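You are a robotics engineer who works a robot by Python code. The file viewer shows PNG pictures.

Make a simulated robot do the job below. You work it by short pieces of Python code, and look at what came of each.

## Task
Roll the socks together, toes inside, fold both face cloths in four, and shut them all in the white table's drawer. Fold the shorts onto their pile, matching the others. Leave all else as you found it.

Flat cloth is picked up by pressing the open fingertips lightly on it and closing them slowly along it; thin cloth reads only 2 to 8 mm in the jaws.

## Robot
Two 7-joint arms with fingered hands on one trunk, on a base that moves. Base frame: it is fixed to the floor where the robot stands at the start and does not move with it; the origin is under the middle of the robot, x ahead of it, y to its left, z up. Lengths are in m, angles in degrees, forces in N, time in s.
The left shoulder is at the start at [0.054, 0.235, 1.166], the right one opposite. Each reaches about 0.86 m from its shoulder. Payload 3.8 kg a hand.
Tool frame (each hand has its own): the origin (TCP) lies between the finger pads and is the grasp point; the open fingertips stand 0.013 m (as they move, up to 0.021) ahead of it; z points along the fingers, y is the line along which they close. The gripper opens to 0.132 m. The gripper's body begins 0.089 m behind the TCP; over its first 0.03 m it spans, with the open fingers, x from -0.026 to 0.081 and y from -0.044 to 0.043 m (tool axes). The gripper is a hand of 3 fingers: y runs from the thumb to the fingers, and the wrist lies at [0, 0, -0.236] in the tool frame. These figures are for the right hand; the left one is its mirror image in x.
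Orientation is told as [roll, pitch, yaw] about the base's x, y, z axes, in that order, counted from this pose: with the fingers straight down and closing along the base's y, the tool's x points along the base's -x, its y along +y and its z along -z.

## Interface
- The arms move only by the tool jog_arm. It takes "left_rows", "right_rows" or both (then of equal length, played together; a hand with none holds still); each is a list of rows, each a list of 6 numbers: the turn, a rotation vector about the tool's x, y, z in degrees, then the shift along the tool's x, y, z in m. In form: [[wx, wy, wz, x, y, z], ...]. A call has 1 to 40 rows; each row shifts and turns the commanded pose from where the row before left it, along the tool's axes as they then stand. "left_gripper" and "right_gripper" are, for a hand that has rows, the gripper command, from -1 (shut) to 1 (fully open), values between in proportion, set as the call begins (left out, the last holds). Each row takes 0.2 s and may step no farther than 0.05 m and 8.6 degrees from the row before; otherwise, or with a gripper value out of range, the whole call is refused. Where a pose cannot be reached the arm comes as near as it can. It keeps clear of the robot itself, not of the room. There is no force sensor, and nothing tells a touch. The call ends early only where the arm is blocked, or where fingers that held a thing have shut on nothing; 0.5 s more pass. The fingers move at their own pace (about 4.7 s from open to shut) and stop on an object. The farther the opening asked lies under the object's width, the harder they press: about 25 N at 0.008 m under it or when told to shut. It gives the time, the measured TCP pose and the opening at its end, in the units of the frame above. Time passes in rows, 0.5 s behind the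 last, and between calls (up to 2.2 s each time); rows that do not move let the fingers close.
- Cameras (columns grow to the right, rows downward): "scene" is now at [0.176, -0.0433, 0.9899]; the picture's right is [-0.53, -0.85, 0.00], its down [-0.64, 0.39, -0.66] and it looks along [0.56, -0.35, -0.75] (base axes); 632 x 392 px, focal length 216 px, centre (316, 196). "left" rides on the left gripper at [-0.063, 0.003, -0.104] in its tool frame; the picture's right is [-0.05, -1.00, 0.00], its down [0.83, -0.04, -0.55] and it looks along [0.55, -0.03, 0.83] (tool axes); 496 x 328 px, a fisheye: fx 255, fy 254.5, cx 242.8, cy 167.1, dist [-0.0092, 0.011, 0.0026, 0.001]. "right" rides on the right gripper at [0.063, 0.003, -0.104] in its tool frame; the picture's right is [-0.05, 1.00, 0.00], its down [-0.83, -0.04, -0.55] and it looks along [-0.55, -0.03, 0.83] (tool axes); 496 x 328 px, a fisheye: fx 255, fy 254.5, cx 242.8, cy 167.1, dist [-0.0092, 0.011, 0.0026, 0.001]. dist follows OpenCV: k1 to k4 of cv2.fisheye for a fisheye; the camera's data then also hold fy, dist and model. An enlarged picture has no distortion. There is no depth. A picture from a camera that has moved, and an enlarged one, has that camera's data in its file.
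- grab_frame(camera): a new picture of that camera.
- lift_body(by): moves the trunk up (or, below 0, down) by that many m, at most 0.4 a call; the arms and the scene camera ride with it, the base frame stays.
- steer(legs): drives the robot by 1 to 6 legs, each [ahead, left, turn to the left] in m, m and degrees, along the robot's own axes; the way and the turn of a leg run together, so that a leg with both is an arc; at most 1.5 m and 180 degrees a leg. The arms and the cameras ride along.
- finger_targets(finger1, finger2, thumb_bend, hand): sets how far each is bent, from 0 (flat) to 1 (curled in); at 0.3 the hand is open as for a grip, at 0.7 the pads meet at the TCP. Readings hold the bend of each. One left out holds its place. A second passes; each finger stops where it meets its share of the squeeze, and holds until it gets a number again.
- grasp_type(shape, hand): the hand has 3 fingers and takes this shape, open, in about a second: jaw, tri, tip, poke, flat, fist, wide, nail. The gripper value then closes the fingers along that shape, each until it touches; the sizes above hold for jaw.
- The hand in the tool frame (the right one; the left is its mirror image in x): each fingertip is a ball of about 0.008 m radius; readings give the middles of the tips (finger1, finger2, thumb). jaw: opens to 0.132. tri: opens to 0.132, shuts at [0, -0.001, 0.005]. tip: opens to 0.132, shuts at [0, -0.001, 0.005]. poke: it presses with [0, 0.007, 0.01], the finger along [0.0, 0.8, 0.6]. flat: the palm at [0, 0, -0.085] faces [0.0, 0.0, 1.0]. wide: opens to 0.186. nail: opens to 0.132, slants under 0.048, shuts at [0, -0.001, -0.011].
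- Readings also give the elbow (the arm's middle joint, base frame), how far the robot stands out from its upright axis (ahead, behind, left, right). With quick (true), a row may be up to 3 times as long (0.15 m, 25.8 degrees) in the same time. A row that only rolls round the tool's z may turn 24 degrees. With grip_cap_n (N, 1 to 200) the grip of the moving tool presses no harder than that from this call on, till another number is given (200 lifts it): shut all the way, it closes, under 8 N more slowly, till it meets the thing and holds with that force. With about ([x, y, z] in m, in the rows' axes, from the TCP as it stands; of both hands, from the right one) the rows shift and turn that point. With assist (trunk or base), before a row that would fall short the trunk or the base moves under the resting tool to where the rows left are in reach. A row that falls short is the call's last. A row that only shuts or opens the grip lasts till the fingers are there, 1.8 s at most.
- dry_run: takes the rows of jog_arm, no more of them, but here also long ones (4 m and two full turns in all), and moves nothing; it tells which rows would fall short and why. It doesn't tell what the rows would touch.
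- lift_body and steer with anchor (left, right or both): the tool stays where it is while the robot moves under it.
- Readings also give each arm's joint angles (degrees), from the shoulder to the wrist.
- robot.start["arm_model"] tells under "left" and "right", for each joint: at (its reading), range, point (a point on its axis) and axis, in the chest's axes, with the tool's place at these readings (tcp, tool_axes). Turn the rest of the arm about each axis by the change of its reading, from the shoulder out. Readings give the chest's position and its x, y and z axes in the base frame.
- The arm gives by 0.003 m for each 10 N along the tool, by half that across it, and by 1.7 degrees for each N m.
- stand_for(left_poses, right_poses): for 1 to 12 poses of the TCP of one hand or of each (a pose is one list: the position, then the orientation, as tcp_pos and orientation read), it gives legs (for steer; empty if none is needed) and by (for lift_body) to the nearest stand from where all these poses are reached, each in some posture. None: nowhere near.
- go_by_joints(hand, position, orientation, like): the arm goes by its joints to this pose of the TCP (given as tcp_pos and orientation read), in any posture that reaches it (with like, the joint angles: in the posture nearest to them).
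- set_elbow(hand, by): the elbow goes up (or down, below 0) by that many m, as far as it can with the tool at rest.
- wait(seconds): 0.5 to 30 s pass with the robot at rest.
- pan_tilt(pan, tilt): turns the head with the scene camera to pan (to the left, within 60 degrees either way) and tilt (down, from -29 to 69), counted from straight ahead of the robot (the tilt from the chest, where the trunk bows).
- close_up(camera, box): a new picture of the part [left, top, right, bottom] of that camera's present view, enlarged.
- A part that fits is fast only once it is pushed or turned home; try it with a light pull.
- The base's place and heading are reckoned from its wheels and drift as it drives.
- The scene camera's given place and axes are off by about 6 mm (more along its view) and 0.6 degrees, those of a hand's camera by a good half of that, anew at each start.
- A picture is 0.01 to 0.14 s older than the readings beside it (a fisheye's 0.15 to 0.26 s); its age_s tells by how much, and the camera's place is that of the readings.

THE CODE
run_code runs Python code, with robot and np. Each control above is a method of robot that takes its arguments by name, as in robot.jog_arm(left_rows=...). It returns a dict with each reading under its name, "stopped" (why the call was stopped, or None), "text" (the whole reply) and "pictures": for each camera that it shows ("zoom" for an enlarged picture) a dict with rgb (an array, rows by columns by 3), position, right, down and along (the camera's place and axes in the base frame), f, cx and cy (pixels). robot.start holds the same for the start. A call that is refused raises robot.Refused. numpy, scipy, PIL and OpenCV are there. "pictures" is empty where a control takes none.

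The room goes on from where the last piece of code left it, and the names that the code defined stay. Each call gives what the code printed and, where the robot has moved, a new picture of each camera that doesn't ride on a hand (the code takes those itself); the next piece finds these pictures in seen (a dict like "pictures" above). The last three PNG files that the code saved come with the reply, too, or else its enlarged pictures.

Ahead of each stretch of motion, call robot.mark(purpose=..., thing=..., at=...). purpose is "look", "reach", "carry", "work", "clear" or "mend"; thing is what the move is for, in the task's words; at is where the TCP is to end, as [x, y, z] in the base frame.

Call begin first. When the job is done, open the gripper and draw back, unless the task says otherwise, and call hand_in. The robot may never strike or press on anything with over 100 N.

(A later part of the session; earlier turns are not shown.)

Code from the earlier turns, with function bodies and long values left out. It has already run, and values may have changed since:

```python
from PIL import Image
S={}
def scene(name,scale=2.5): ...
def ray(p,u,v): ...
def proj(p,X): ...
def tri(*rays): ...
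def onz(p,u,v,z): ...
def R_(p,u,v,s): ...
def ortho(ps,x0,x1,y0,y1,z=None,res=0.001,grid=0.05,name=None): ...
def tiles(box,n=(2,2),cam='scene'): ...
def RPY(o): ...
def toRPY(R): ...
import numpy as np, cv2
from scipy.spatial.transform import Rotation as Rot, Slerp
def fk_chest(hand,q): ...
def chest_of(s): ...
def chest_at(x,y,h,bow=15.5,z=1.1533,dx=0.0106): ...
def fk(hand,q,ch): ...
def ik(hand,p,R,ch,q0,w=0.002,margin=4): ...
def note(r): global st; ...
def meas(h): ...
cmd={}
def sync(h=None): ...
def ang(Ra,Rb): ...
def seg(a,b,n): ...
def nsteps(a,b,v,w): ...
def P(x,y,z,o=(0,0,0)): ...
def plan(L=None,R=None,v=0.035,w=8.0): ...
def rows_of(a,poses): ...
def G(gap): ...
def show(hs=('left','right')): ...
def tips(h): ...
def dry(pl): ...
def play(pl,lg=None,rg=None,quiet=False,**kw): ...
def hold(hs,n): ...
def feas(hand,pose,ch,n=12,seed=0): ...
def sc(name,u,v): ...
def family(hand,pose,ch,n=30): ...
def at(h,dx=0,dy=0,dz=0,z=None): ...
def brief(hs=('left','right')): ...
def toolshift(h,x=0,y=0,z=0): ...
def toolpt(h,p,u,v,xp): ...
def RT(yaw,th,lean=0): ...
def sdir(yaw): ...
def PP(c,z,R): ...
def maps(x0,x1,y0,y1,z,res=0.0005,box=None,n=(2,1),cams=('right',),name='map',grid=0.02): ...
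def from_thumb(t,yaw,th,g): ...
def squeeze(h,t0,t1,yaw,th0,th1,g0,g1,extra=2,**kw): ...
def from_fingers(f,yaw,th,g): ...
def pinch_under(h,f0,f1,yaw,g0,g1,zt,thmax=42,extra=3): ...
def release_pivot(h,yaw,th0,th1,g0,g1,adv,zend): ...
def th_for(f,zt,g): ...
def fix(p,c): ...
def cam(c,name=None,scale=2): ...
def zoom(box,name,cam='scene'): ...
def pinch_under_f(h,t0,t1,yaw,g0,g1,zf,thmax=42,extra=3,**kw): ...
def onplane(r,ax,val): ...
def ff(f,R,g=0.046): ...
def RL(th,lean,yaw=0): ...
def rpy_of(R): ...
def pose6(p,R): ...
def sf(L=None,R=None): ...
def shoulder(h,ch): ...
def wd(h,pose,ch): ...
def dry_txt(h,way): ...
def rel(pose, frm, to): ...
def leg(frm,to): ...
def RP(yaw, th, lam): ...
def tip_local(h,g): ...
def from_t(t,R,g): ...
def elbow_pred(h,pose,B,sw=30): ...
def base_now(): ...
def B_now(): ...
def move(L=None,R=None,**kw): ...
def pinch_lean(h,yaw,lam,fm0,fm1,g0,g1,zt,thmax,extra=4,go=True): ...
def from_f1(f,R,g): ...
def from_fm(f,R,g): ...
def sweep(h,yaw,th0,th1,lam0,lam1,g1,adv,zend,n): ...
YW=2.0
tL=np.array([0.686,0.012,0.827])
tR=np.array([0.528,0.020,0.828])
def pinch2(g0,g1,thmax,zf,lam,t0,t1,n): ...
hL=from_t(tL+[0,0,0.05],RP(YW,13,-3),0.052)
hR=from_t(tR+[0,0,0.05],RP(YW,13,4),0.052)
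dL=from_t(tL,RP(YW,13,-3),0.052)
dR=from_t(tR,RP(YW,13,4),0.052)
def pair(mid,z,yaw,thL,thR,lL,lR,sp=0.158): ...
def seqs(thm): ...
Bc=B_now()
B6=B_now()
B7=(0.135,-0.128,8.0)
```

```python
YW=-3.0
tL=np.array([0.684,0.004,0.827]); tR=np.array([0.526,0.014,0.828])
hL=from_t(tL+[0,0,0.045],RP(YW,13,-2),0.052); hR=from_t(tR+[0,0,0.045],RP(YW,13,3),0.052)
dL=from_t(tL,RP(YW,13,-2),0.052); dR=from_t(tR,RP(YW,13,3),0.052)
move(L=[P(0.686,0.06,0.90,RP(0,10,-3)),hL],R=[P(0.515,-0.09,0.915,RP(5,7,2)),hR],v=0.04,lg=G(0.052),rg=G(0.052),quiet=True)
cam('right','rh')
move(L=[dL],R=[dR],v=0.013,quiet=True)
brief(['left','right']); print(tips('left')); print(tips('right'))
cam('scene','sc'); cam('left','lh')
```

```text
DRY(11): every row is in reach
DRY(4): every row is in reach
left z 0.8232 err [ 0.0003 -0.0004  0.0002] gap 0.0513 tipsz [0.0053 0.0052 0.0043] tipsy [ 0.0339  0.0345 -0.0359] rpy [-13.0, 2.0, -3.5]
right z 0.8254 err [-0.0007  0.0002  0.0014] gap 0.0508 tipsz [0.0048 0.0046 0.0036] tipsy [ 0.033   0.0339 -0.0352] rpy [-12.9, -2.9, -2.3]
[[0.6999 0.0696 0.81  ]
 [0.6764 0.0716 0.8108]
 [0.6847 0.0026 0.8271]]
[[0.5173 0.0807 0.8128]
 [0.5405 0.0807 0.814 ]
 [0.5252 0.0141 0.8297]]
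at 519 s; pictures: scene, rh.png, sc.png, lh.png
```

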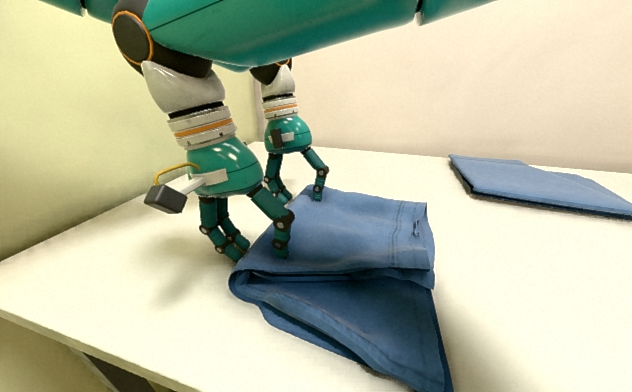

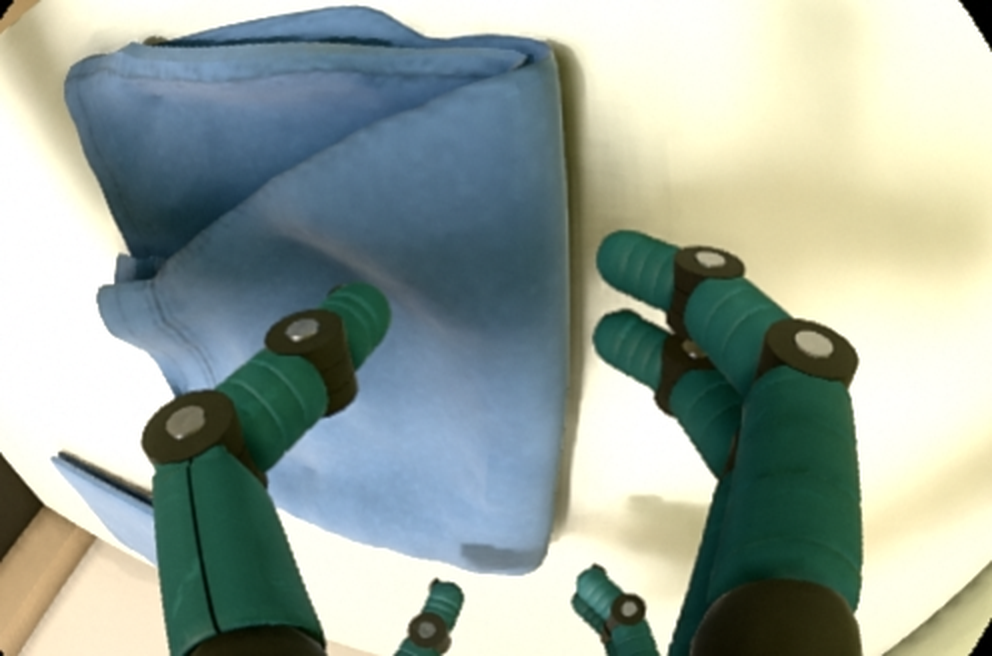

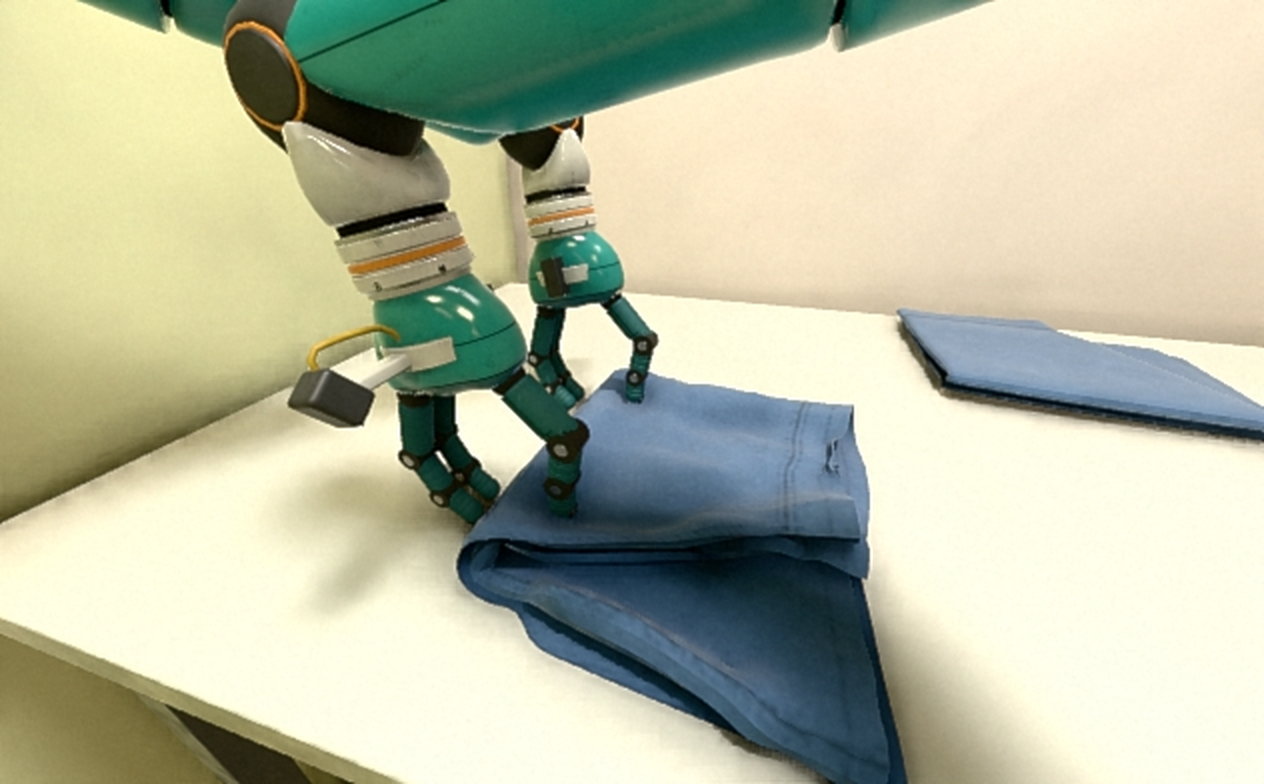

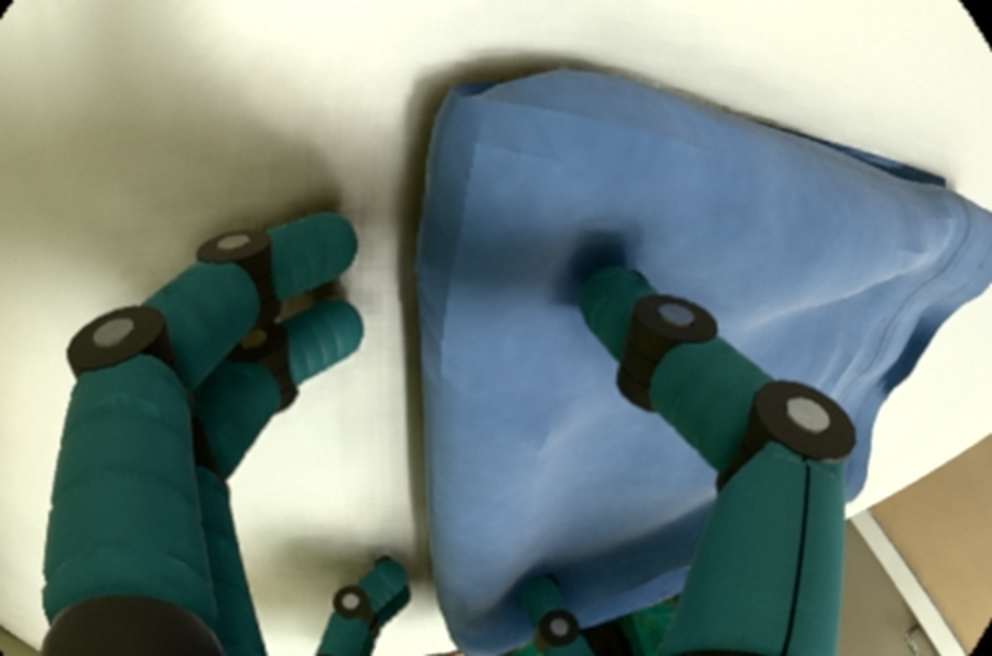

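```python
def pinch3(t,zt,zf,lam,thmax=24,n=9,g0=0.052,g1=0.004):
    ps=[]
    for k in range(1,n+1):
        s=k/n; g=g0+(g1-g0)*s; tt=np.array(t); tt[2]=t[2]+(zt-t[2])*min(1,k/2)
        th=min(thmax,np.degrees(np.arcsin((tt[2]-zf)/(g+0.017))))
        ps.append(from_t(tt,RP(YW,th,lam),g))
    return ps+[ps[-1]]*4
pl={'left':pinch3(tL,0.821,0.8093,-2),'right':pinch3(tR,0.824,0.812,3)}
if dry(pl): play(pl,lg=G(0.0),rg=G(0.0),grip_cap_n=20)
brief(['left','right'])
cam('scene','sc'); cam('left','lh'); cam('right','rh')
```

```text
DRY(13): every row is in reach
left tcp [0.6846 0.0152 0.821 ] rpy [-23.9, 1.7, -3.8] err [-0.0002 -0.0005  0.0008] 0.2 gap 0.0049 bend [0.72, 0.72, 0.64] q [91.3, 42.0, -84.2, 66.6, -65.9, 63.5, -65.9] elb [0.4501, 0.255, 1.121]
right tcp [0.5259 0.0243 0.824 ] rpy [-24.1, -2.8, -1.7] err [-0.0005 -0.0014  0.0008] 0.1 gap 0.0016 bend [0.71, 0.71, 0.67] q [103.5, -2.5, -87.8, 57.5, 87.8, -99.2, 1.4] elb [0.484, -0.166, 1.116]
t 522.3 base [0.1376, -0.1265, 7.9] out [0.66, 0.28, 0.41, 0.32] chest [0.1485, -0.1259, 1.1535] stopped None
left z 0.8210 err [-0.0002 -0.0005  0.0008] gap 0.0049 tipsz [0.0052 0.0045 0.0043] tipsy [ 0.0047  0.0027 -0.0177] rpy [-23.9, 1.7, -3.8]
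right z 0.8240 err [-0.0005 -0.0014  0.0008] gap 0.0016 tipsz [0.0057 0.0064 0.0055] tipsy [ 0.0048  0.005  -0.0164] rpy [-24.1, -2.8, -1.7]
at 522 s; pictures: scene, sc.png, lh.png, rh.png
```

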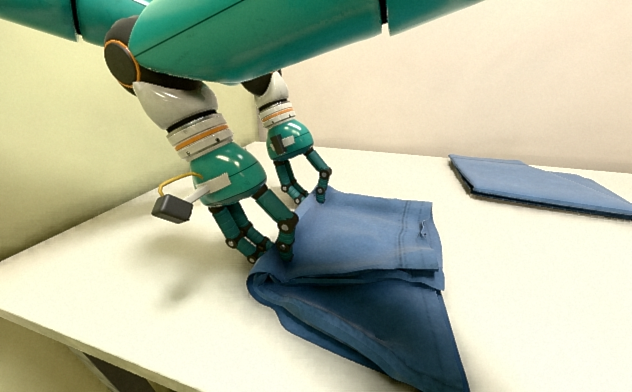

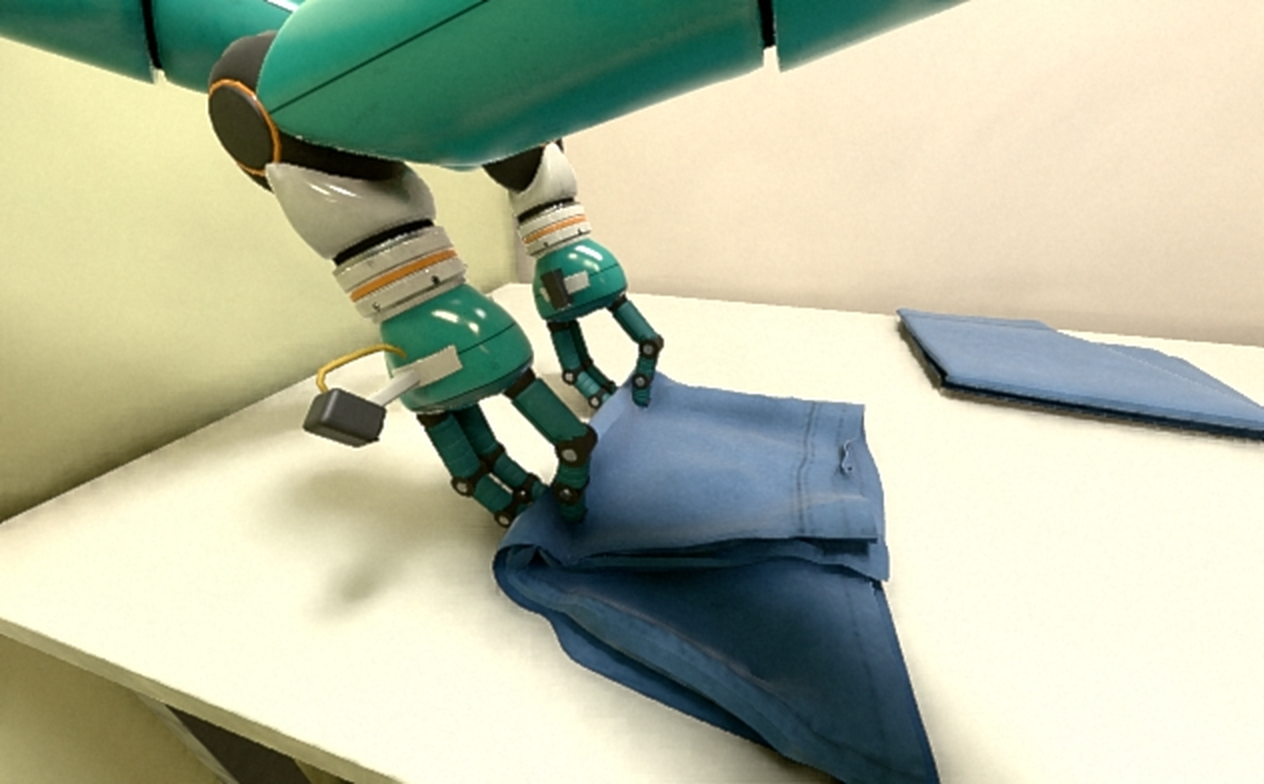

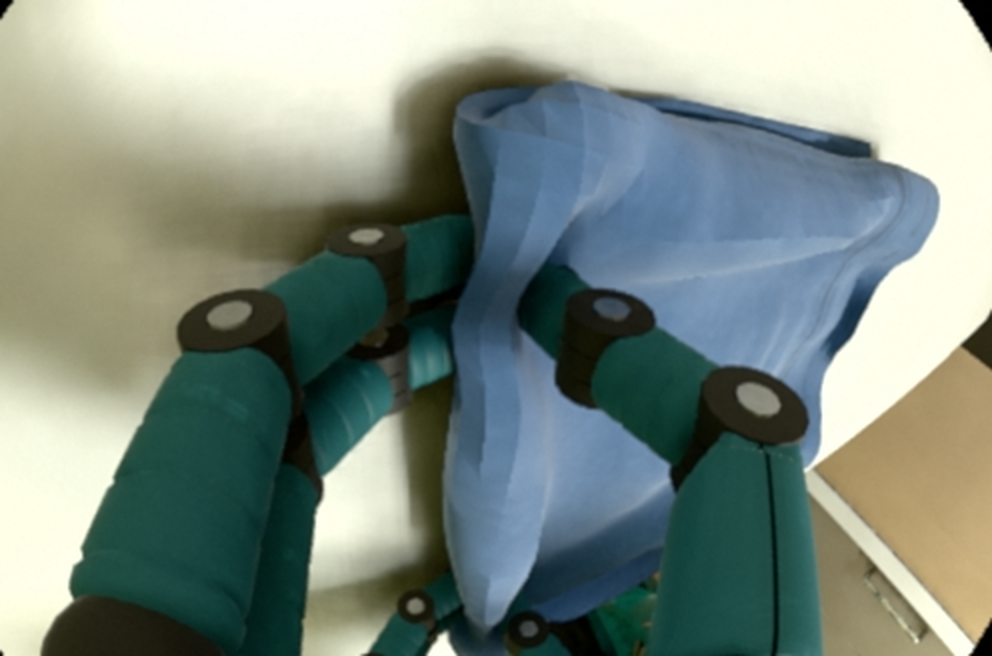

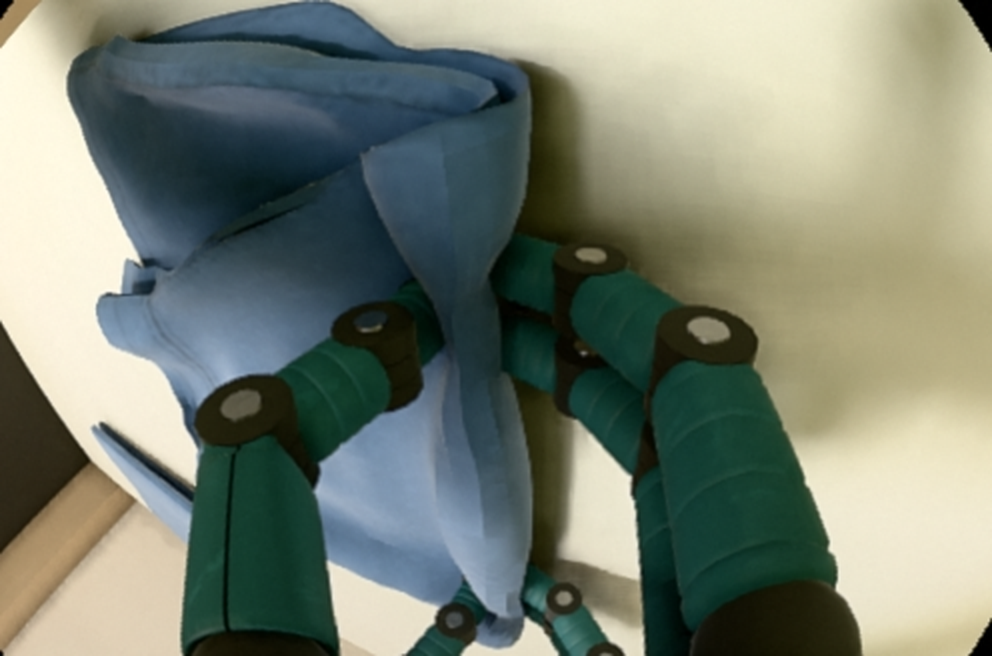

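```python
robot.mark(purpose='carry',thing='folded shorts',at=[0.855,-0.358,0.86])
l1,r1=pair((0.605,0.017),0.855,-3,21,20,-2,3); l2,r2=pair((0.605,-0.005),0.925,-3,13,9,-3,4)
move(L=[l1,l2],R=[r1,r2],v=0.018,quiet=True)
brief(['left','right'])
cam('scene','sc'); cam('left','lh'); cam('right','rh')
```

```text
DRY(7): every row is in reach
left z 0.9248 err [-0.0001 -0.0014 -0.0002] gap 0.0051 tipsz [0.0052 0.0045 0.0039] tipsy [ 0.0047  0.0027 -0.0175] rpy [-12.8, 3.0, -3.8]
right z 0.9248 err [-0.0003 -0.0005 -0.0002] gap 0.0014 tipsz [0.0057 0.0064 0.0055] tipsy [ 0.0048  0.005  -0.0164] rpy [-9.2, -3.8, -2.1]
at 524 s; pictures: scene, sc.png, lh.png, rh.png
```

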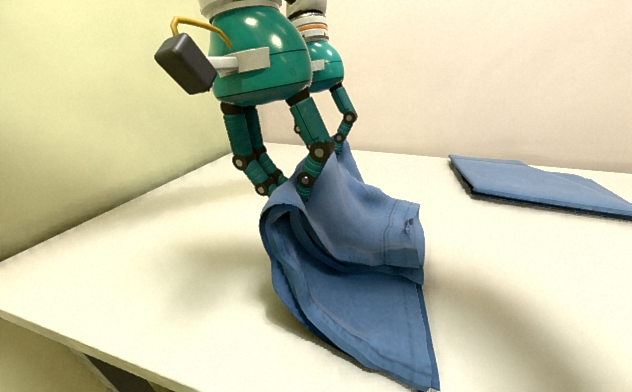

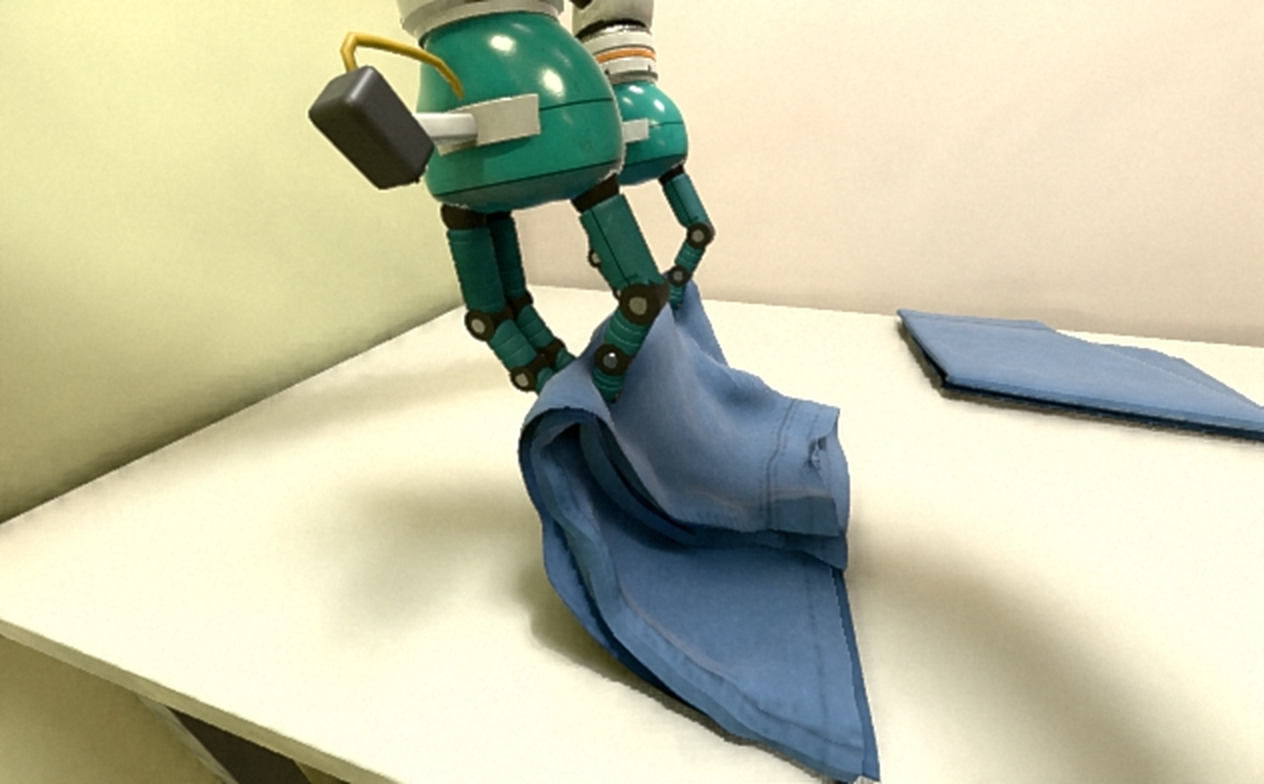

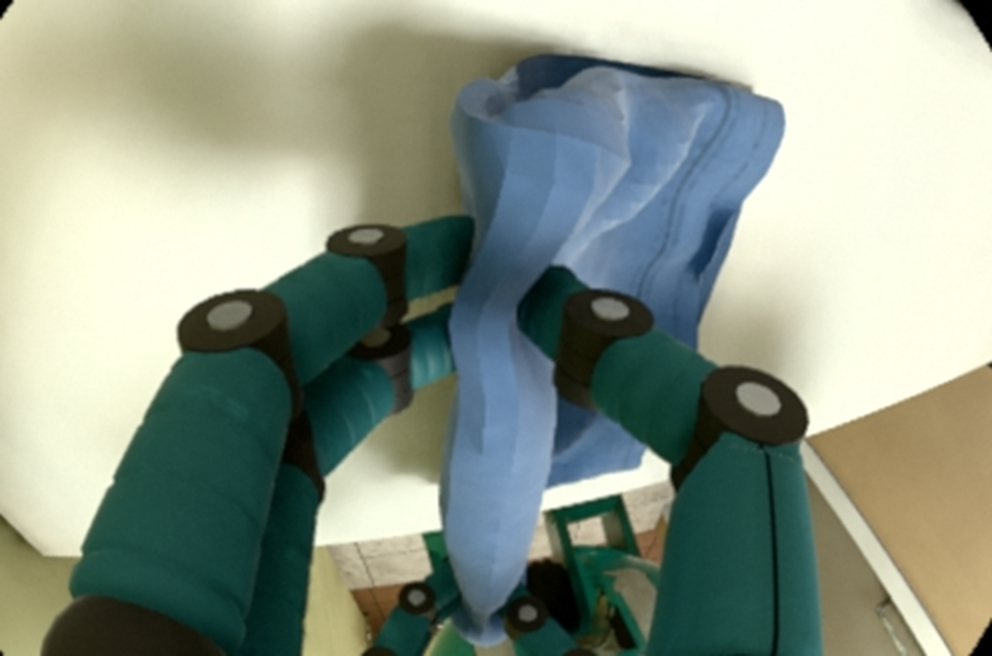

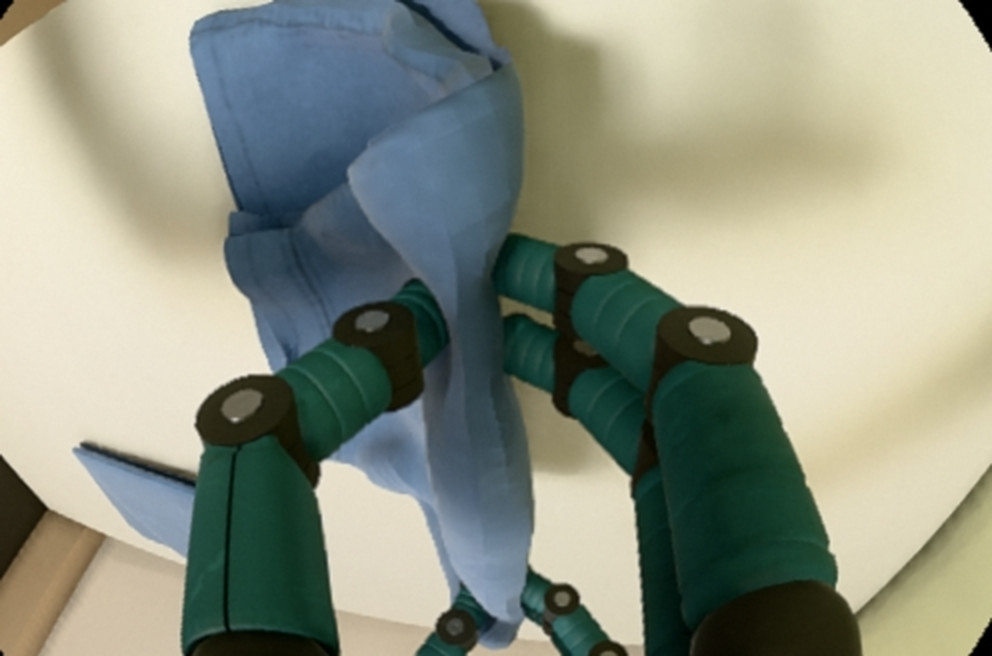

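```python
L=[];R=[]
for a in [((0.607,-0.05),1.01,-2,4,-3,-3,4),((0.61,-0.095),1.085,4,0,-8,-3,4),((0.64,-0.125),1.10,30,12,8,-3,4),((0.68,-0.135),1.102,60,28,28,-3,4),((0.72,-0.135),1.102,90,44,44,-3,4)]:
    l,r=pair(*a); L.append(l); R.append(r)
move(L=L,R=R,v=0.024,w=6.5)
cam('scene','sc'); cam('left','lh'); cam('right','rh')
sf(L=[P(1.04,-0.365,1.05,RP(84,50,-3)),P(0.855,-0.36,0.86,RP(84,42,-3))],R=[P(1.025,-0.52,1.05,RP(84,50,4)),P(0.84,-0.517,0.86,RP(84,42,4))])
```

```text
DRY(26): every row is in reach
left tcp [ 0.7197 -0.0581  1.1021] rpy [-44.2, 2.0, 87.7] err [-0.0003 -0.0021  0.0001] 0.3 gap 0.0051 bend [0.72, 0.72, 0.64] q [137.5, 45.5, -104.8, 102.2, -104.2, 55.6, 86.3] elb [0.4119, 0.2029, 1.3571]
right tcp [ 0.7202 -0.2135  1.1018] rpy [-43.9, -2.9, 93.0] err [ 0.0002  0.0005 -0.0002] 0.3 gap 0.0011 bend [0.71, 0.71, 0.67] q [111.6, 69.5, -75.5, 118.4, 65.4, -79.4, -96.3] elb [0.4838, -0.5198, 1.265]
t 530.0 base [0.1376, -0.1266, 7.9] out [0.61, 0.28, 0.36, 0.5] chest [0.1486, -0.126, 1.1542] stopped None
legs: [[0.15, -0.225, 0.0], [0.0, 0.0, -15.0]]
by: 0.0
at 531 s; pictures: scene, sc.png, lh.png, rh.png
```

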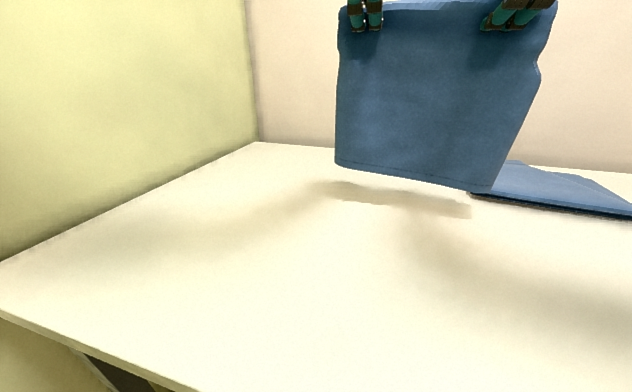

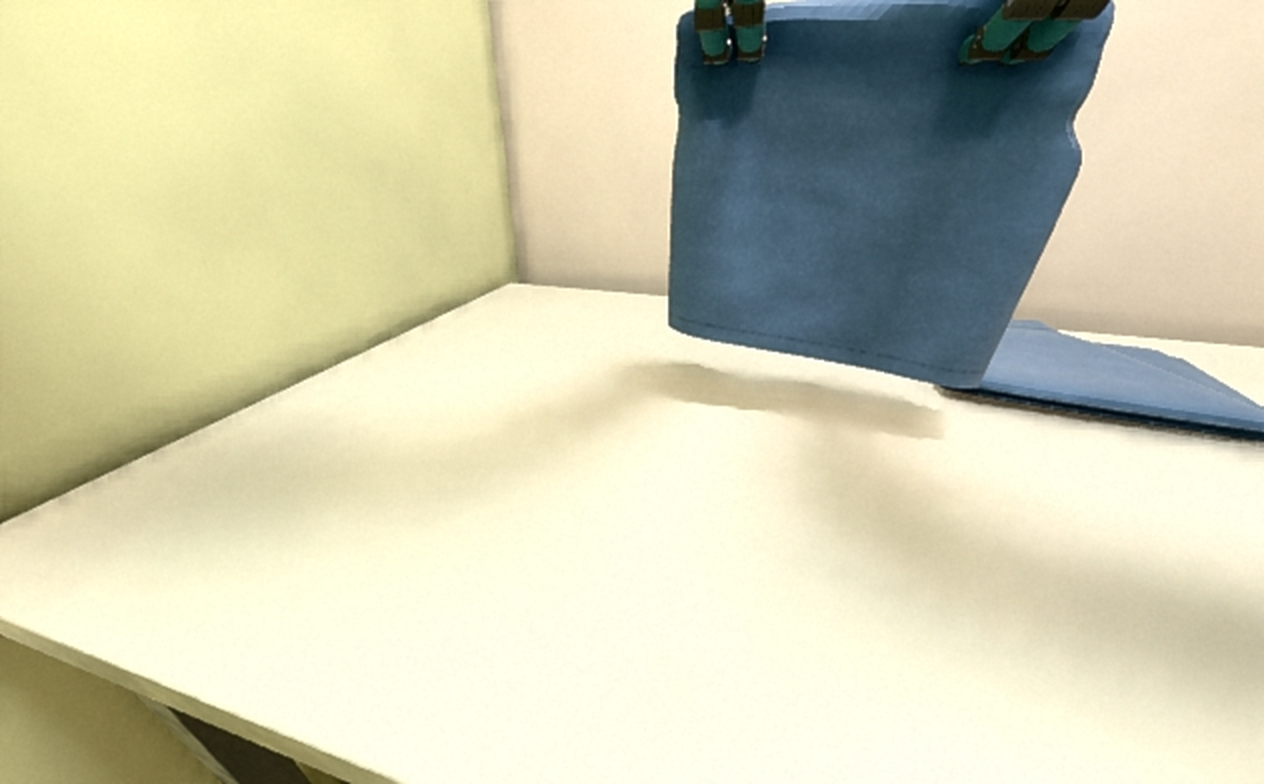

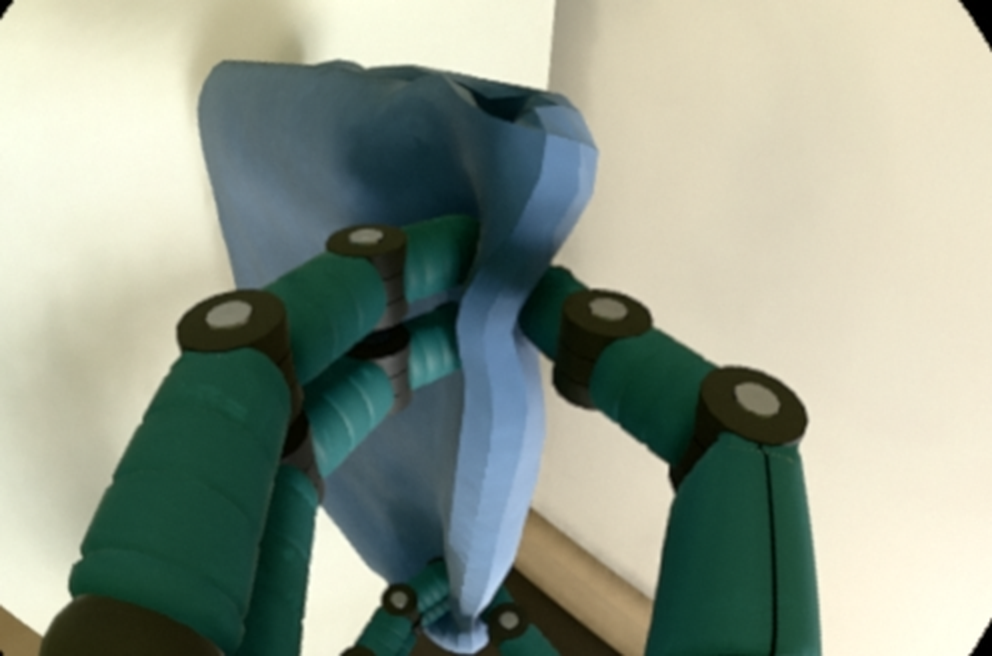

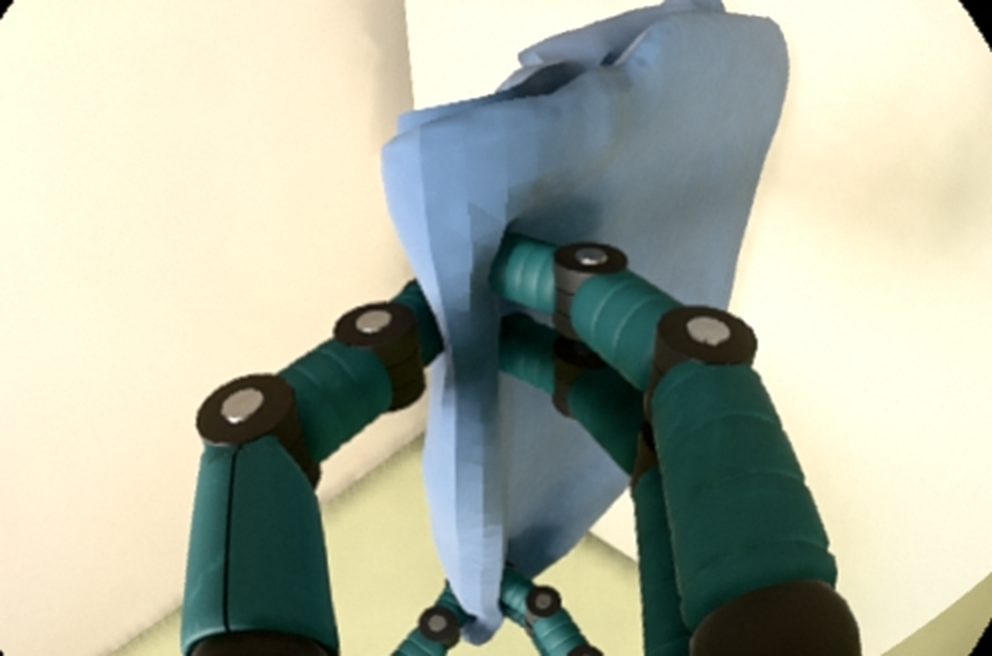

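```python
print(tri(R_(S['sc'],672,328,2),R_(S['lh'],214,68,2)),tri(R_(S['sc'],978,386,2),R_(S['rh'],776,22,2)))
B7=B_now(); B8=(0.245,-0.405,1.0)
print(rel(cmd['left'],B7,B8)[0],rel(cmd['right'],B7,B8)[0])
note(robot.steer(legs=[leg(B7,B8)])); sync(); show()
cam('scene','sc'); cam('left','lh'); cam('right','rh')
```

```text
(array([ 0.729 , -0.0152,  0.8827]), [0.0006, 0.0006]) (array([ 0.7259, -0.2802,  0.8574]), [0.002, 0.002])
[ 0.8317 -0.4049  1.102 ] [ 0.8127 -0.5617  1.102 ]
left tcp [ 0.8282 -0.4016  1.1025] rpy [-44.2, 2.0, 81.3] err [0. 0. 0.] 0.0 gap 0.0051 bend [0.72, 0.72, 0.64] q [137.5, 45.4, -104.7, 102.0, -104.1, 55.6, 86.1] elb [0.551, -0.108, 1.3569]
right tcp [ 0.8107 -0.5566  1.1019] rpy [-43.9, -2.9, 86.6] err [0. 0. 0.] 0.0 gap 0.0011 bend [0.71, 0.71, 0.67] q [111.7, 69.6, -75.4, 118.5, 65.5, -79.5, -96.2] elb [0.5411, -0.8349, 1.265]
t 535.7 base [0.2434, -0.4034, 1.0] out [0.61, 0.28, 0.36, 0.5] chest [0.253, -0.4054, 1.154] stopped None
at 537 s; pictures: scene, sc.png, lh.png, rh.png
```

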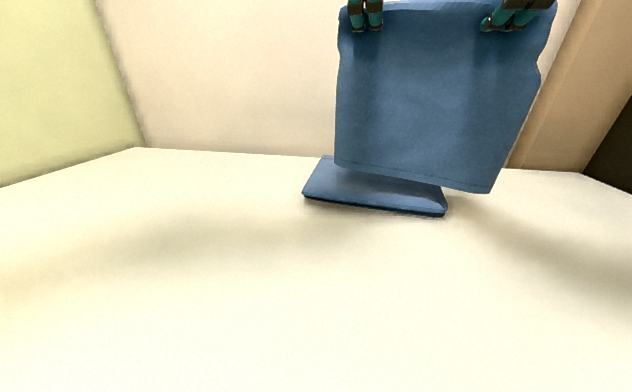

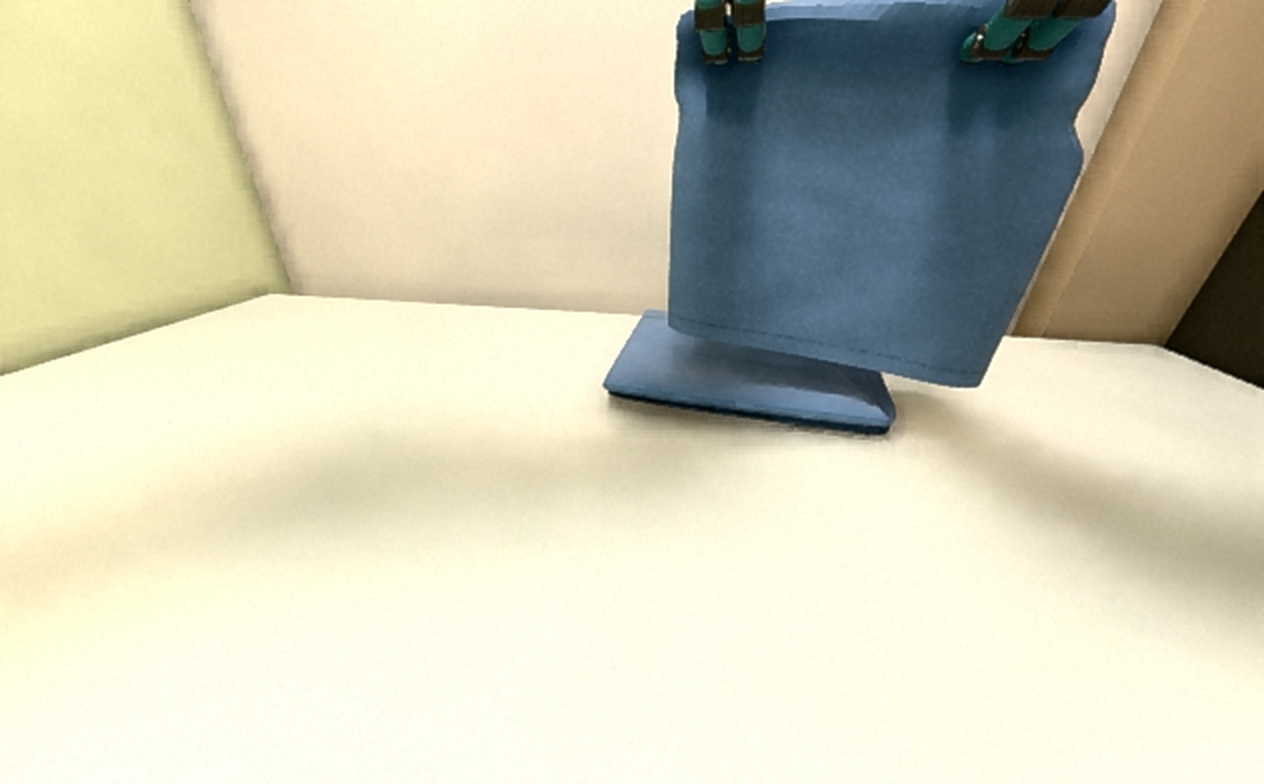

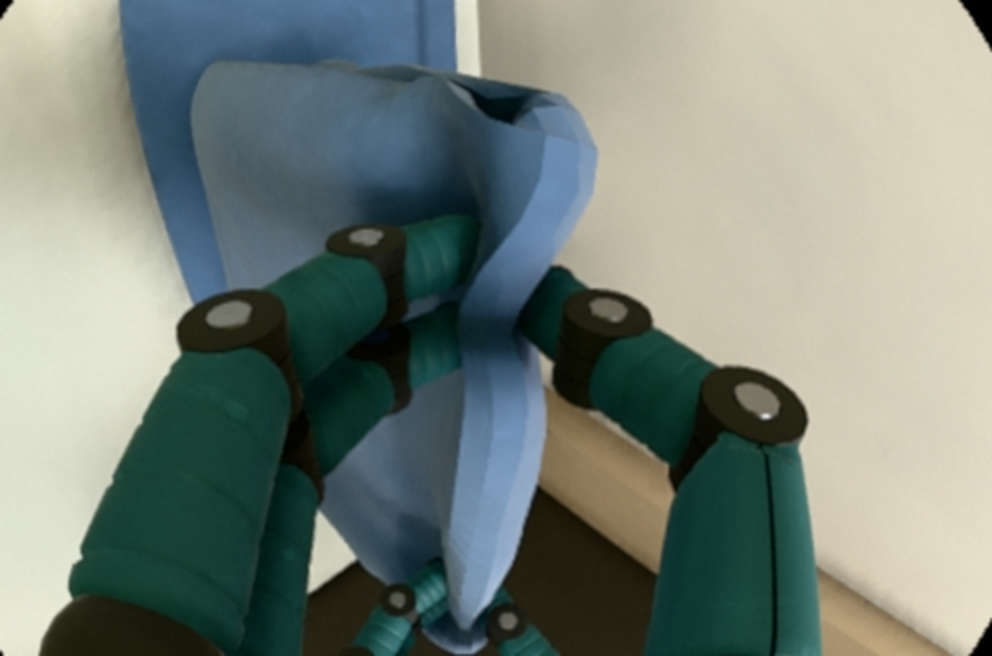

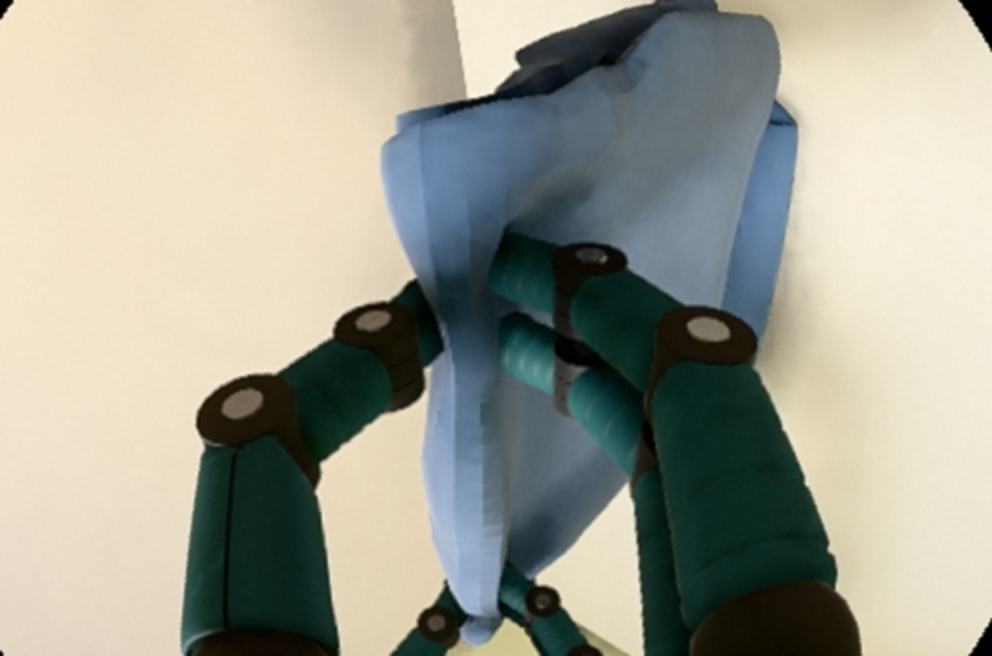

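```python
zq=zoom([290,145,460,230],'z')
nr=tri(R_(S['sc'],894,414,2),R_(S['rh'],795,126,2)); print('near right',nr)
for z in (0.822,0.83):
    print(z,'near-left',onz(S['sc'],603/2,385/2,z),'waist-left',onz(S['sc'],646/2,312/2,z+0.003),'near-right',onz(S['sc'],894/2,414/2,z))
    print('   lh near edge',onz(S['lh'],122/2,5/2,z),onz(S['lh'],190/2,295/2,z),'far edge',onz(S['lh'],456/2,5/2,z),onz(S['lh'],456/2,65/2,z))
print('table under near-left',onz(S['sc'],608/2,395/2,0.803),onz(S['sc'],889/2,433/2,0.803))
print('hem L',tri(R_(S['sc'],672,328,2),R_(S['lh'],210,68,2)),'hem R',tri(R_(S['sc'],978,386,2),R_(S['rh'],770,22,2)))
print('top L',tri(R_(S['sc'],680,20,2),R_(S['lh'],560,97,2)))
```

```text
near right (array([ 0.8   , -0.5591,  0.8304]), [0.0, 0.0])
0.822 near-left [ 0.8283 -0.2941  0.822 ] waist-left [ 1.0678 -0.3062  0.825 ] near-right [ 0.8147 -0.5667  0.822 ]
   lh near edge [ 0.807  -0.3071  0.822 ] [ 0.7909 -0.5192  0.822 ] far edge [ 1.0704 -0.359   0.822 ] [ 1.0666 -0.4146  0.822 ]
0.83 near-left [ 0.8131 -0.2978  0.83  ] waist-left [ 1.0427 -0.3094  0.833 ] near-right [ 0.8    -0.5596  0.83  ]
   lh near edge [ 0.8061 -0.3075  0.83  ] [ 0.7903 -0.5149  0.83  ] far edge [ 1.0635 -0.3583  0.83  ] [ 1.0598 -0.4126  0.83  ]
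table under near-left [ 0.8424 -0.2958  0.803 ] [ 0.8123 -0.5667  0.803 ]
hem L (array([ 0.8391, -0.3599,  0.8836]), [0.0008, 0.0008]) hem R (array([ 0.812 , -0.6234,  0.8566]), [0.001, 0.001])
top L (array([ 0.8464, -0.3547,  1.1136]), [0.0012, 0.0012])
at 537 s; pictures: z.png
```

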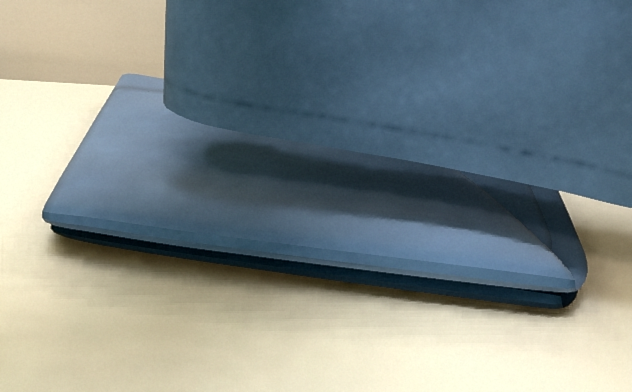

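```python
def pr2(x,z,th,dzr=0.0):
    yl=-0.347-(x-0.837)*np.tan(np.radians(4.2))
    return P(x,yl,z,RP(86,th,-3)),P(x-0.0115,yl-0.1565,z+dzr,RP(86,th,4))
L=[];R=[]
for a in [(0.95,1.105,51,0.004),(1.04,1.10,57,0.008),(1.052,1.085,57,0.01)]:
    l,r=pr2(*a); L.append(l); R.append(r)
move(L=L,R=R,v=0.022)
cam('scene','sc'); cam('left','lh'); cam('right','rh')
```

```text
DRY(13): every row is in reach
left tcp [ 1.0521 -0.3622  1.0852] rpy [-56.8, 1.6, 83.6] err [0.0001 0.0006 0.0002] 0.3 gap 0.0051 bend [0.72, 0.72, 0.64] q [118.9, 28.5, -103.5, 48.4, -104.6, 37.1, 58.3] elb [0.6059, -0.174, 1.247]
right tcp [ 1.0409 -0.5171  1.0945] rpy [-56.7, -2.0, 89.6] err [ 0.0004  0.0022 -0.0005] 0.5 gap 0.0011 bend [0.71, 0.71, 0.67] q [107.1, 42.9, -78.2, 64.4, 52.1, -54.4, -117.5] elb [0.6141, -0.713, 1.214]
t 539.8 base [0.2435, -0.4035, 1.0] out [0.84, 0.28, 0.31, 0.39] chest [0.2527, -0.4049, 1.1552] stopped None
at 541 s; pictures: scene, sc.png, lh.png, rh.png
```

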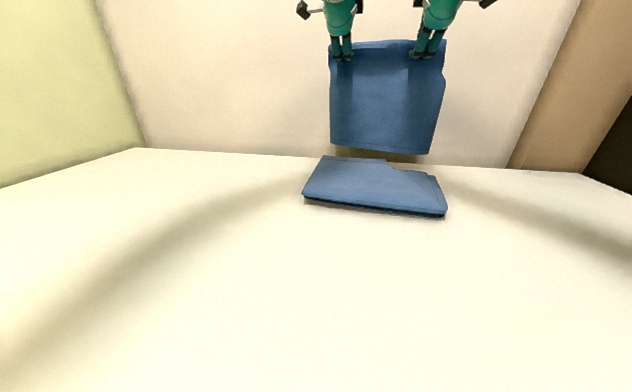

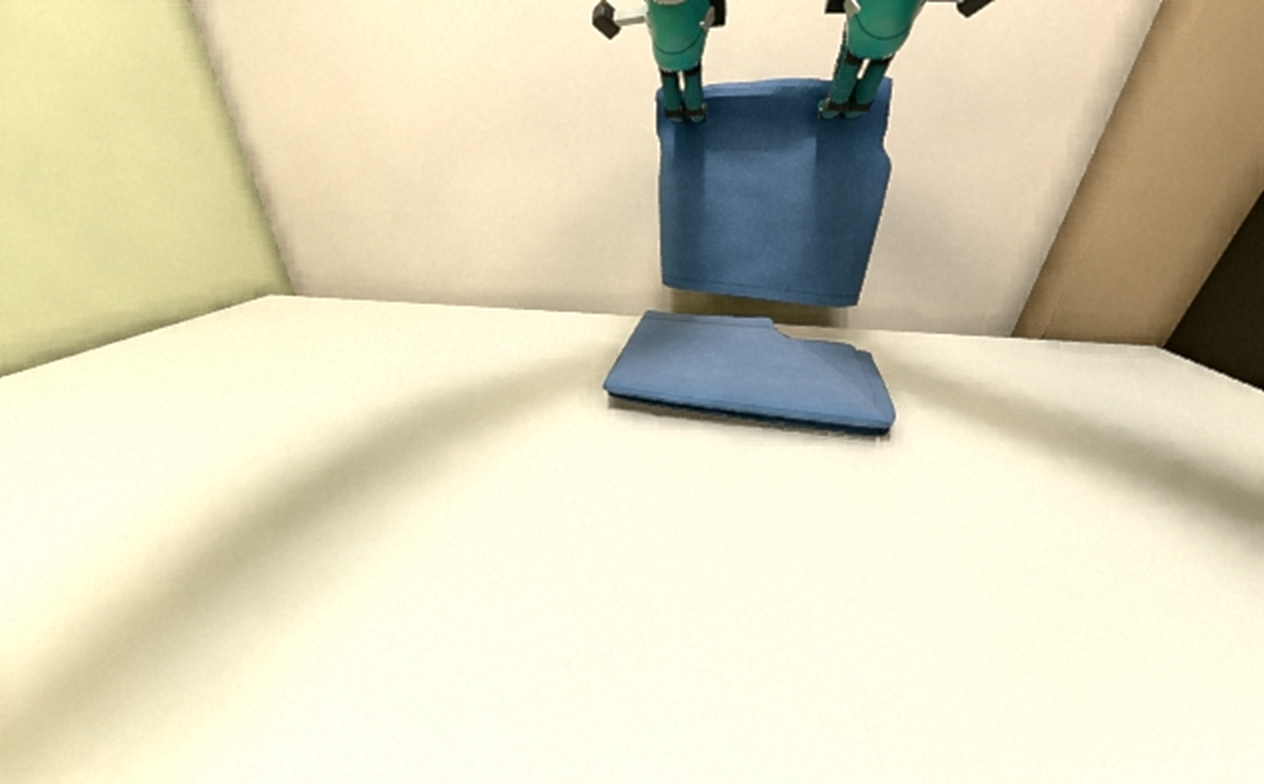

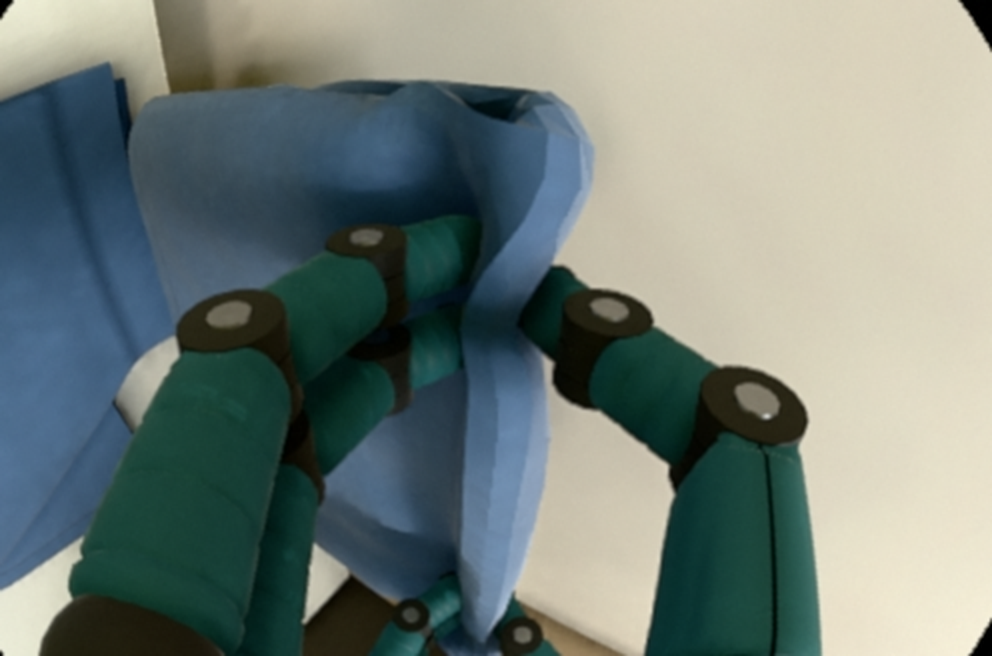

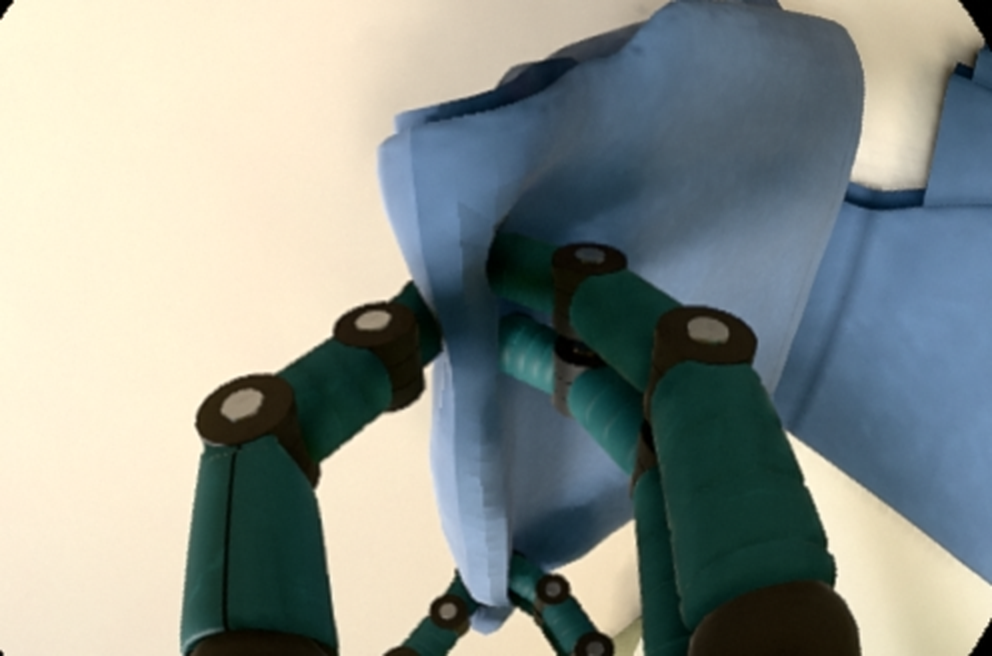

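```python
zq=zoom([300,125,460,225],'z')
print('waist-left',tri(R_(S['sc'],646,311,2),R_(S['lh'],109,64,2)))
print('waist-right',tri(R_(S['sc'],772,320,2),R_(S['rh'],846,200,2)))
print('hem-right1',tri(R_(S['sc'],853,345,2),R_(S['rh'],948,75,2)))
print('hem L',tri(R_(S['sc'],663,285,2),R_(S['lh'],146,104,2)),'hem R',tri(R_(S['sc'],858,304,2),R_(S['rh'],845,28,2)))
```

```text
waist-left (array([ 1.0654, -0.3059,  0.8297]), [0.0002, 0.0002])
waist-right (array([ 1.0475, -0.4877,  0.8303]), [0.0026, 0.0026])
hem-right1 (array([ 0.9986, -0.5805,  0.8197]), [0.0009, 0.0009])
hem L (array([ 1.0687, -0.3303,  0.8688]), [0.0008, 0.0008]) hem R (array([ 1.0513, -0.5928,  0.8582]), [0.0002, 0.0002])
at 543 s; pictures: z.png
```

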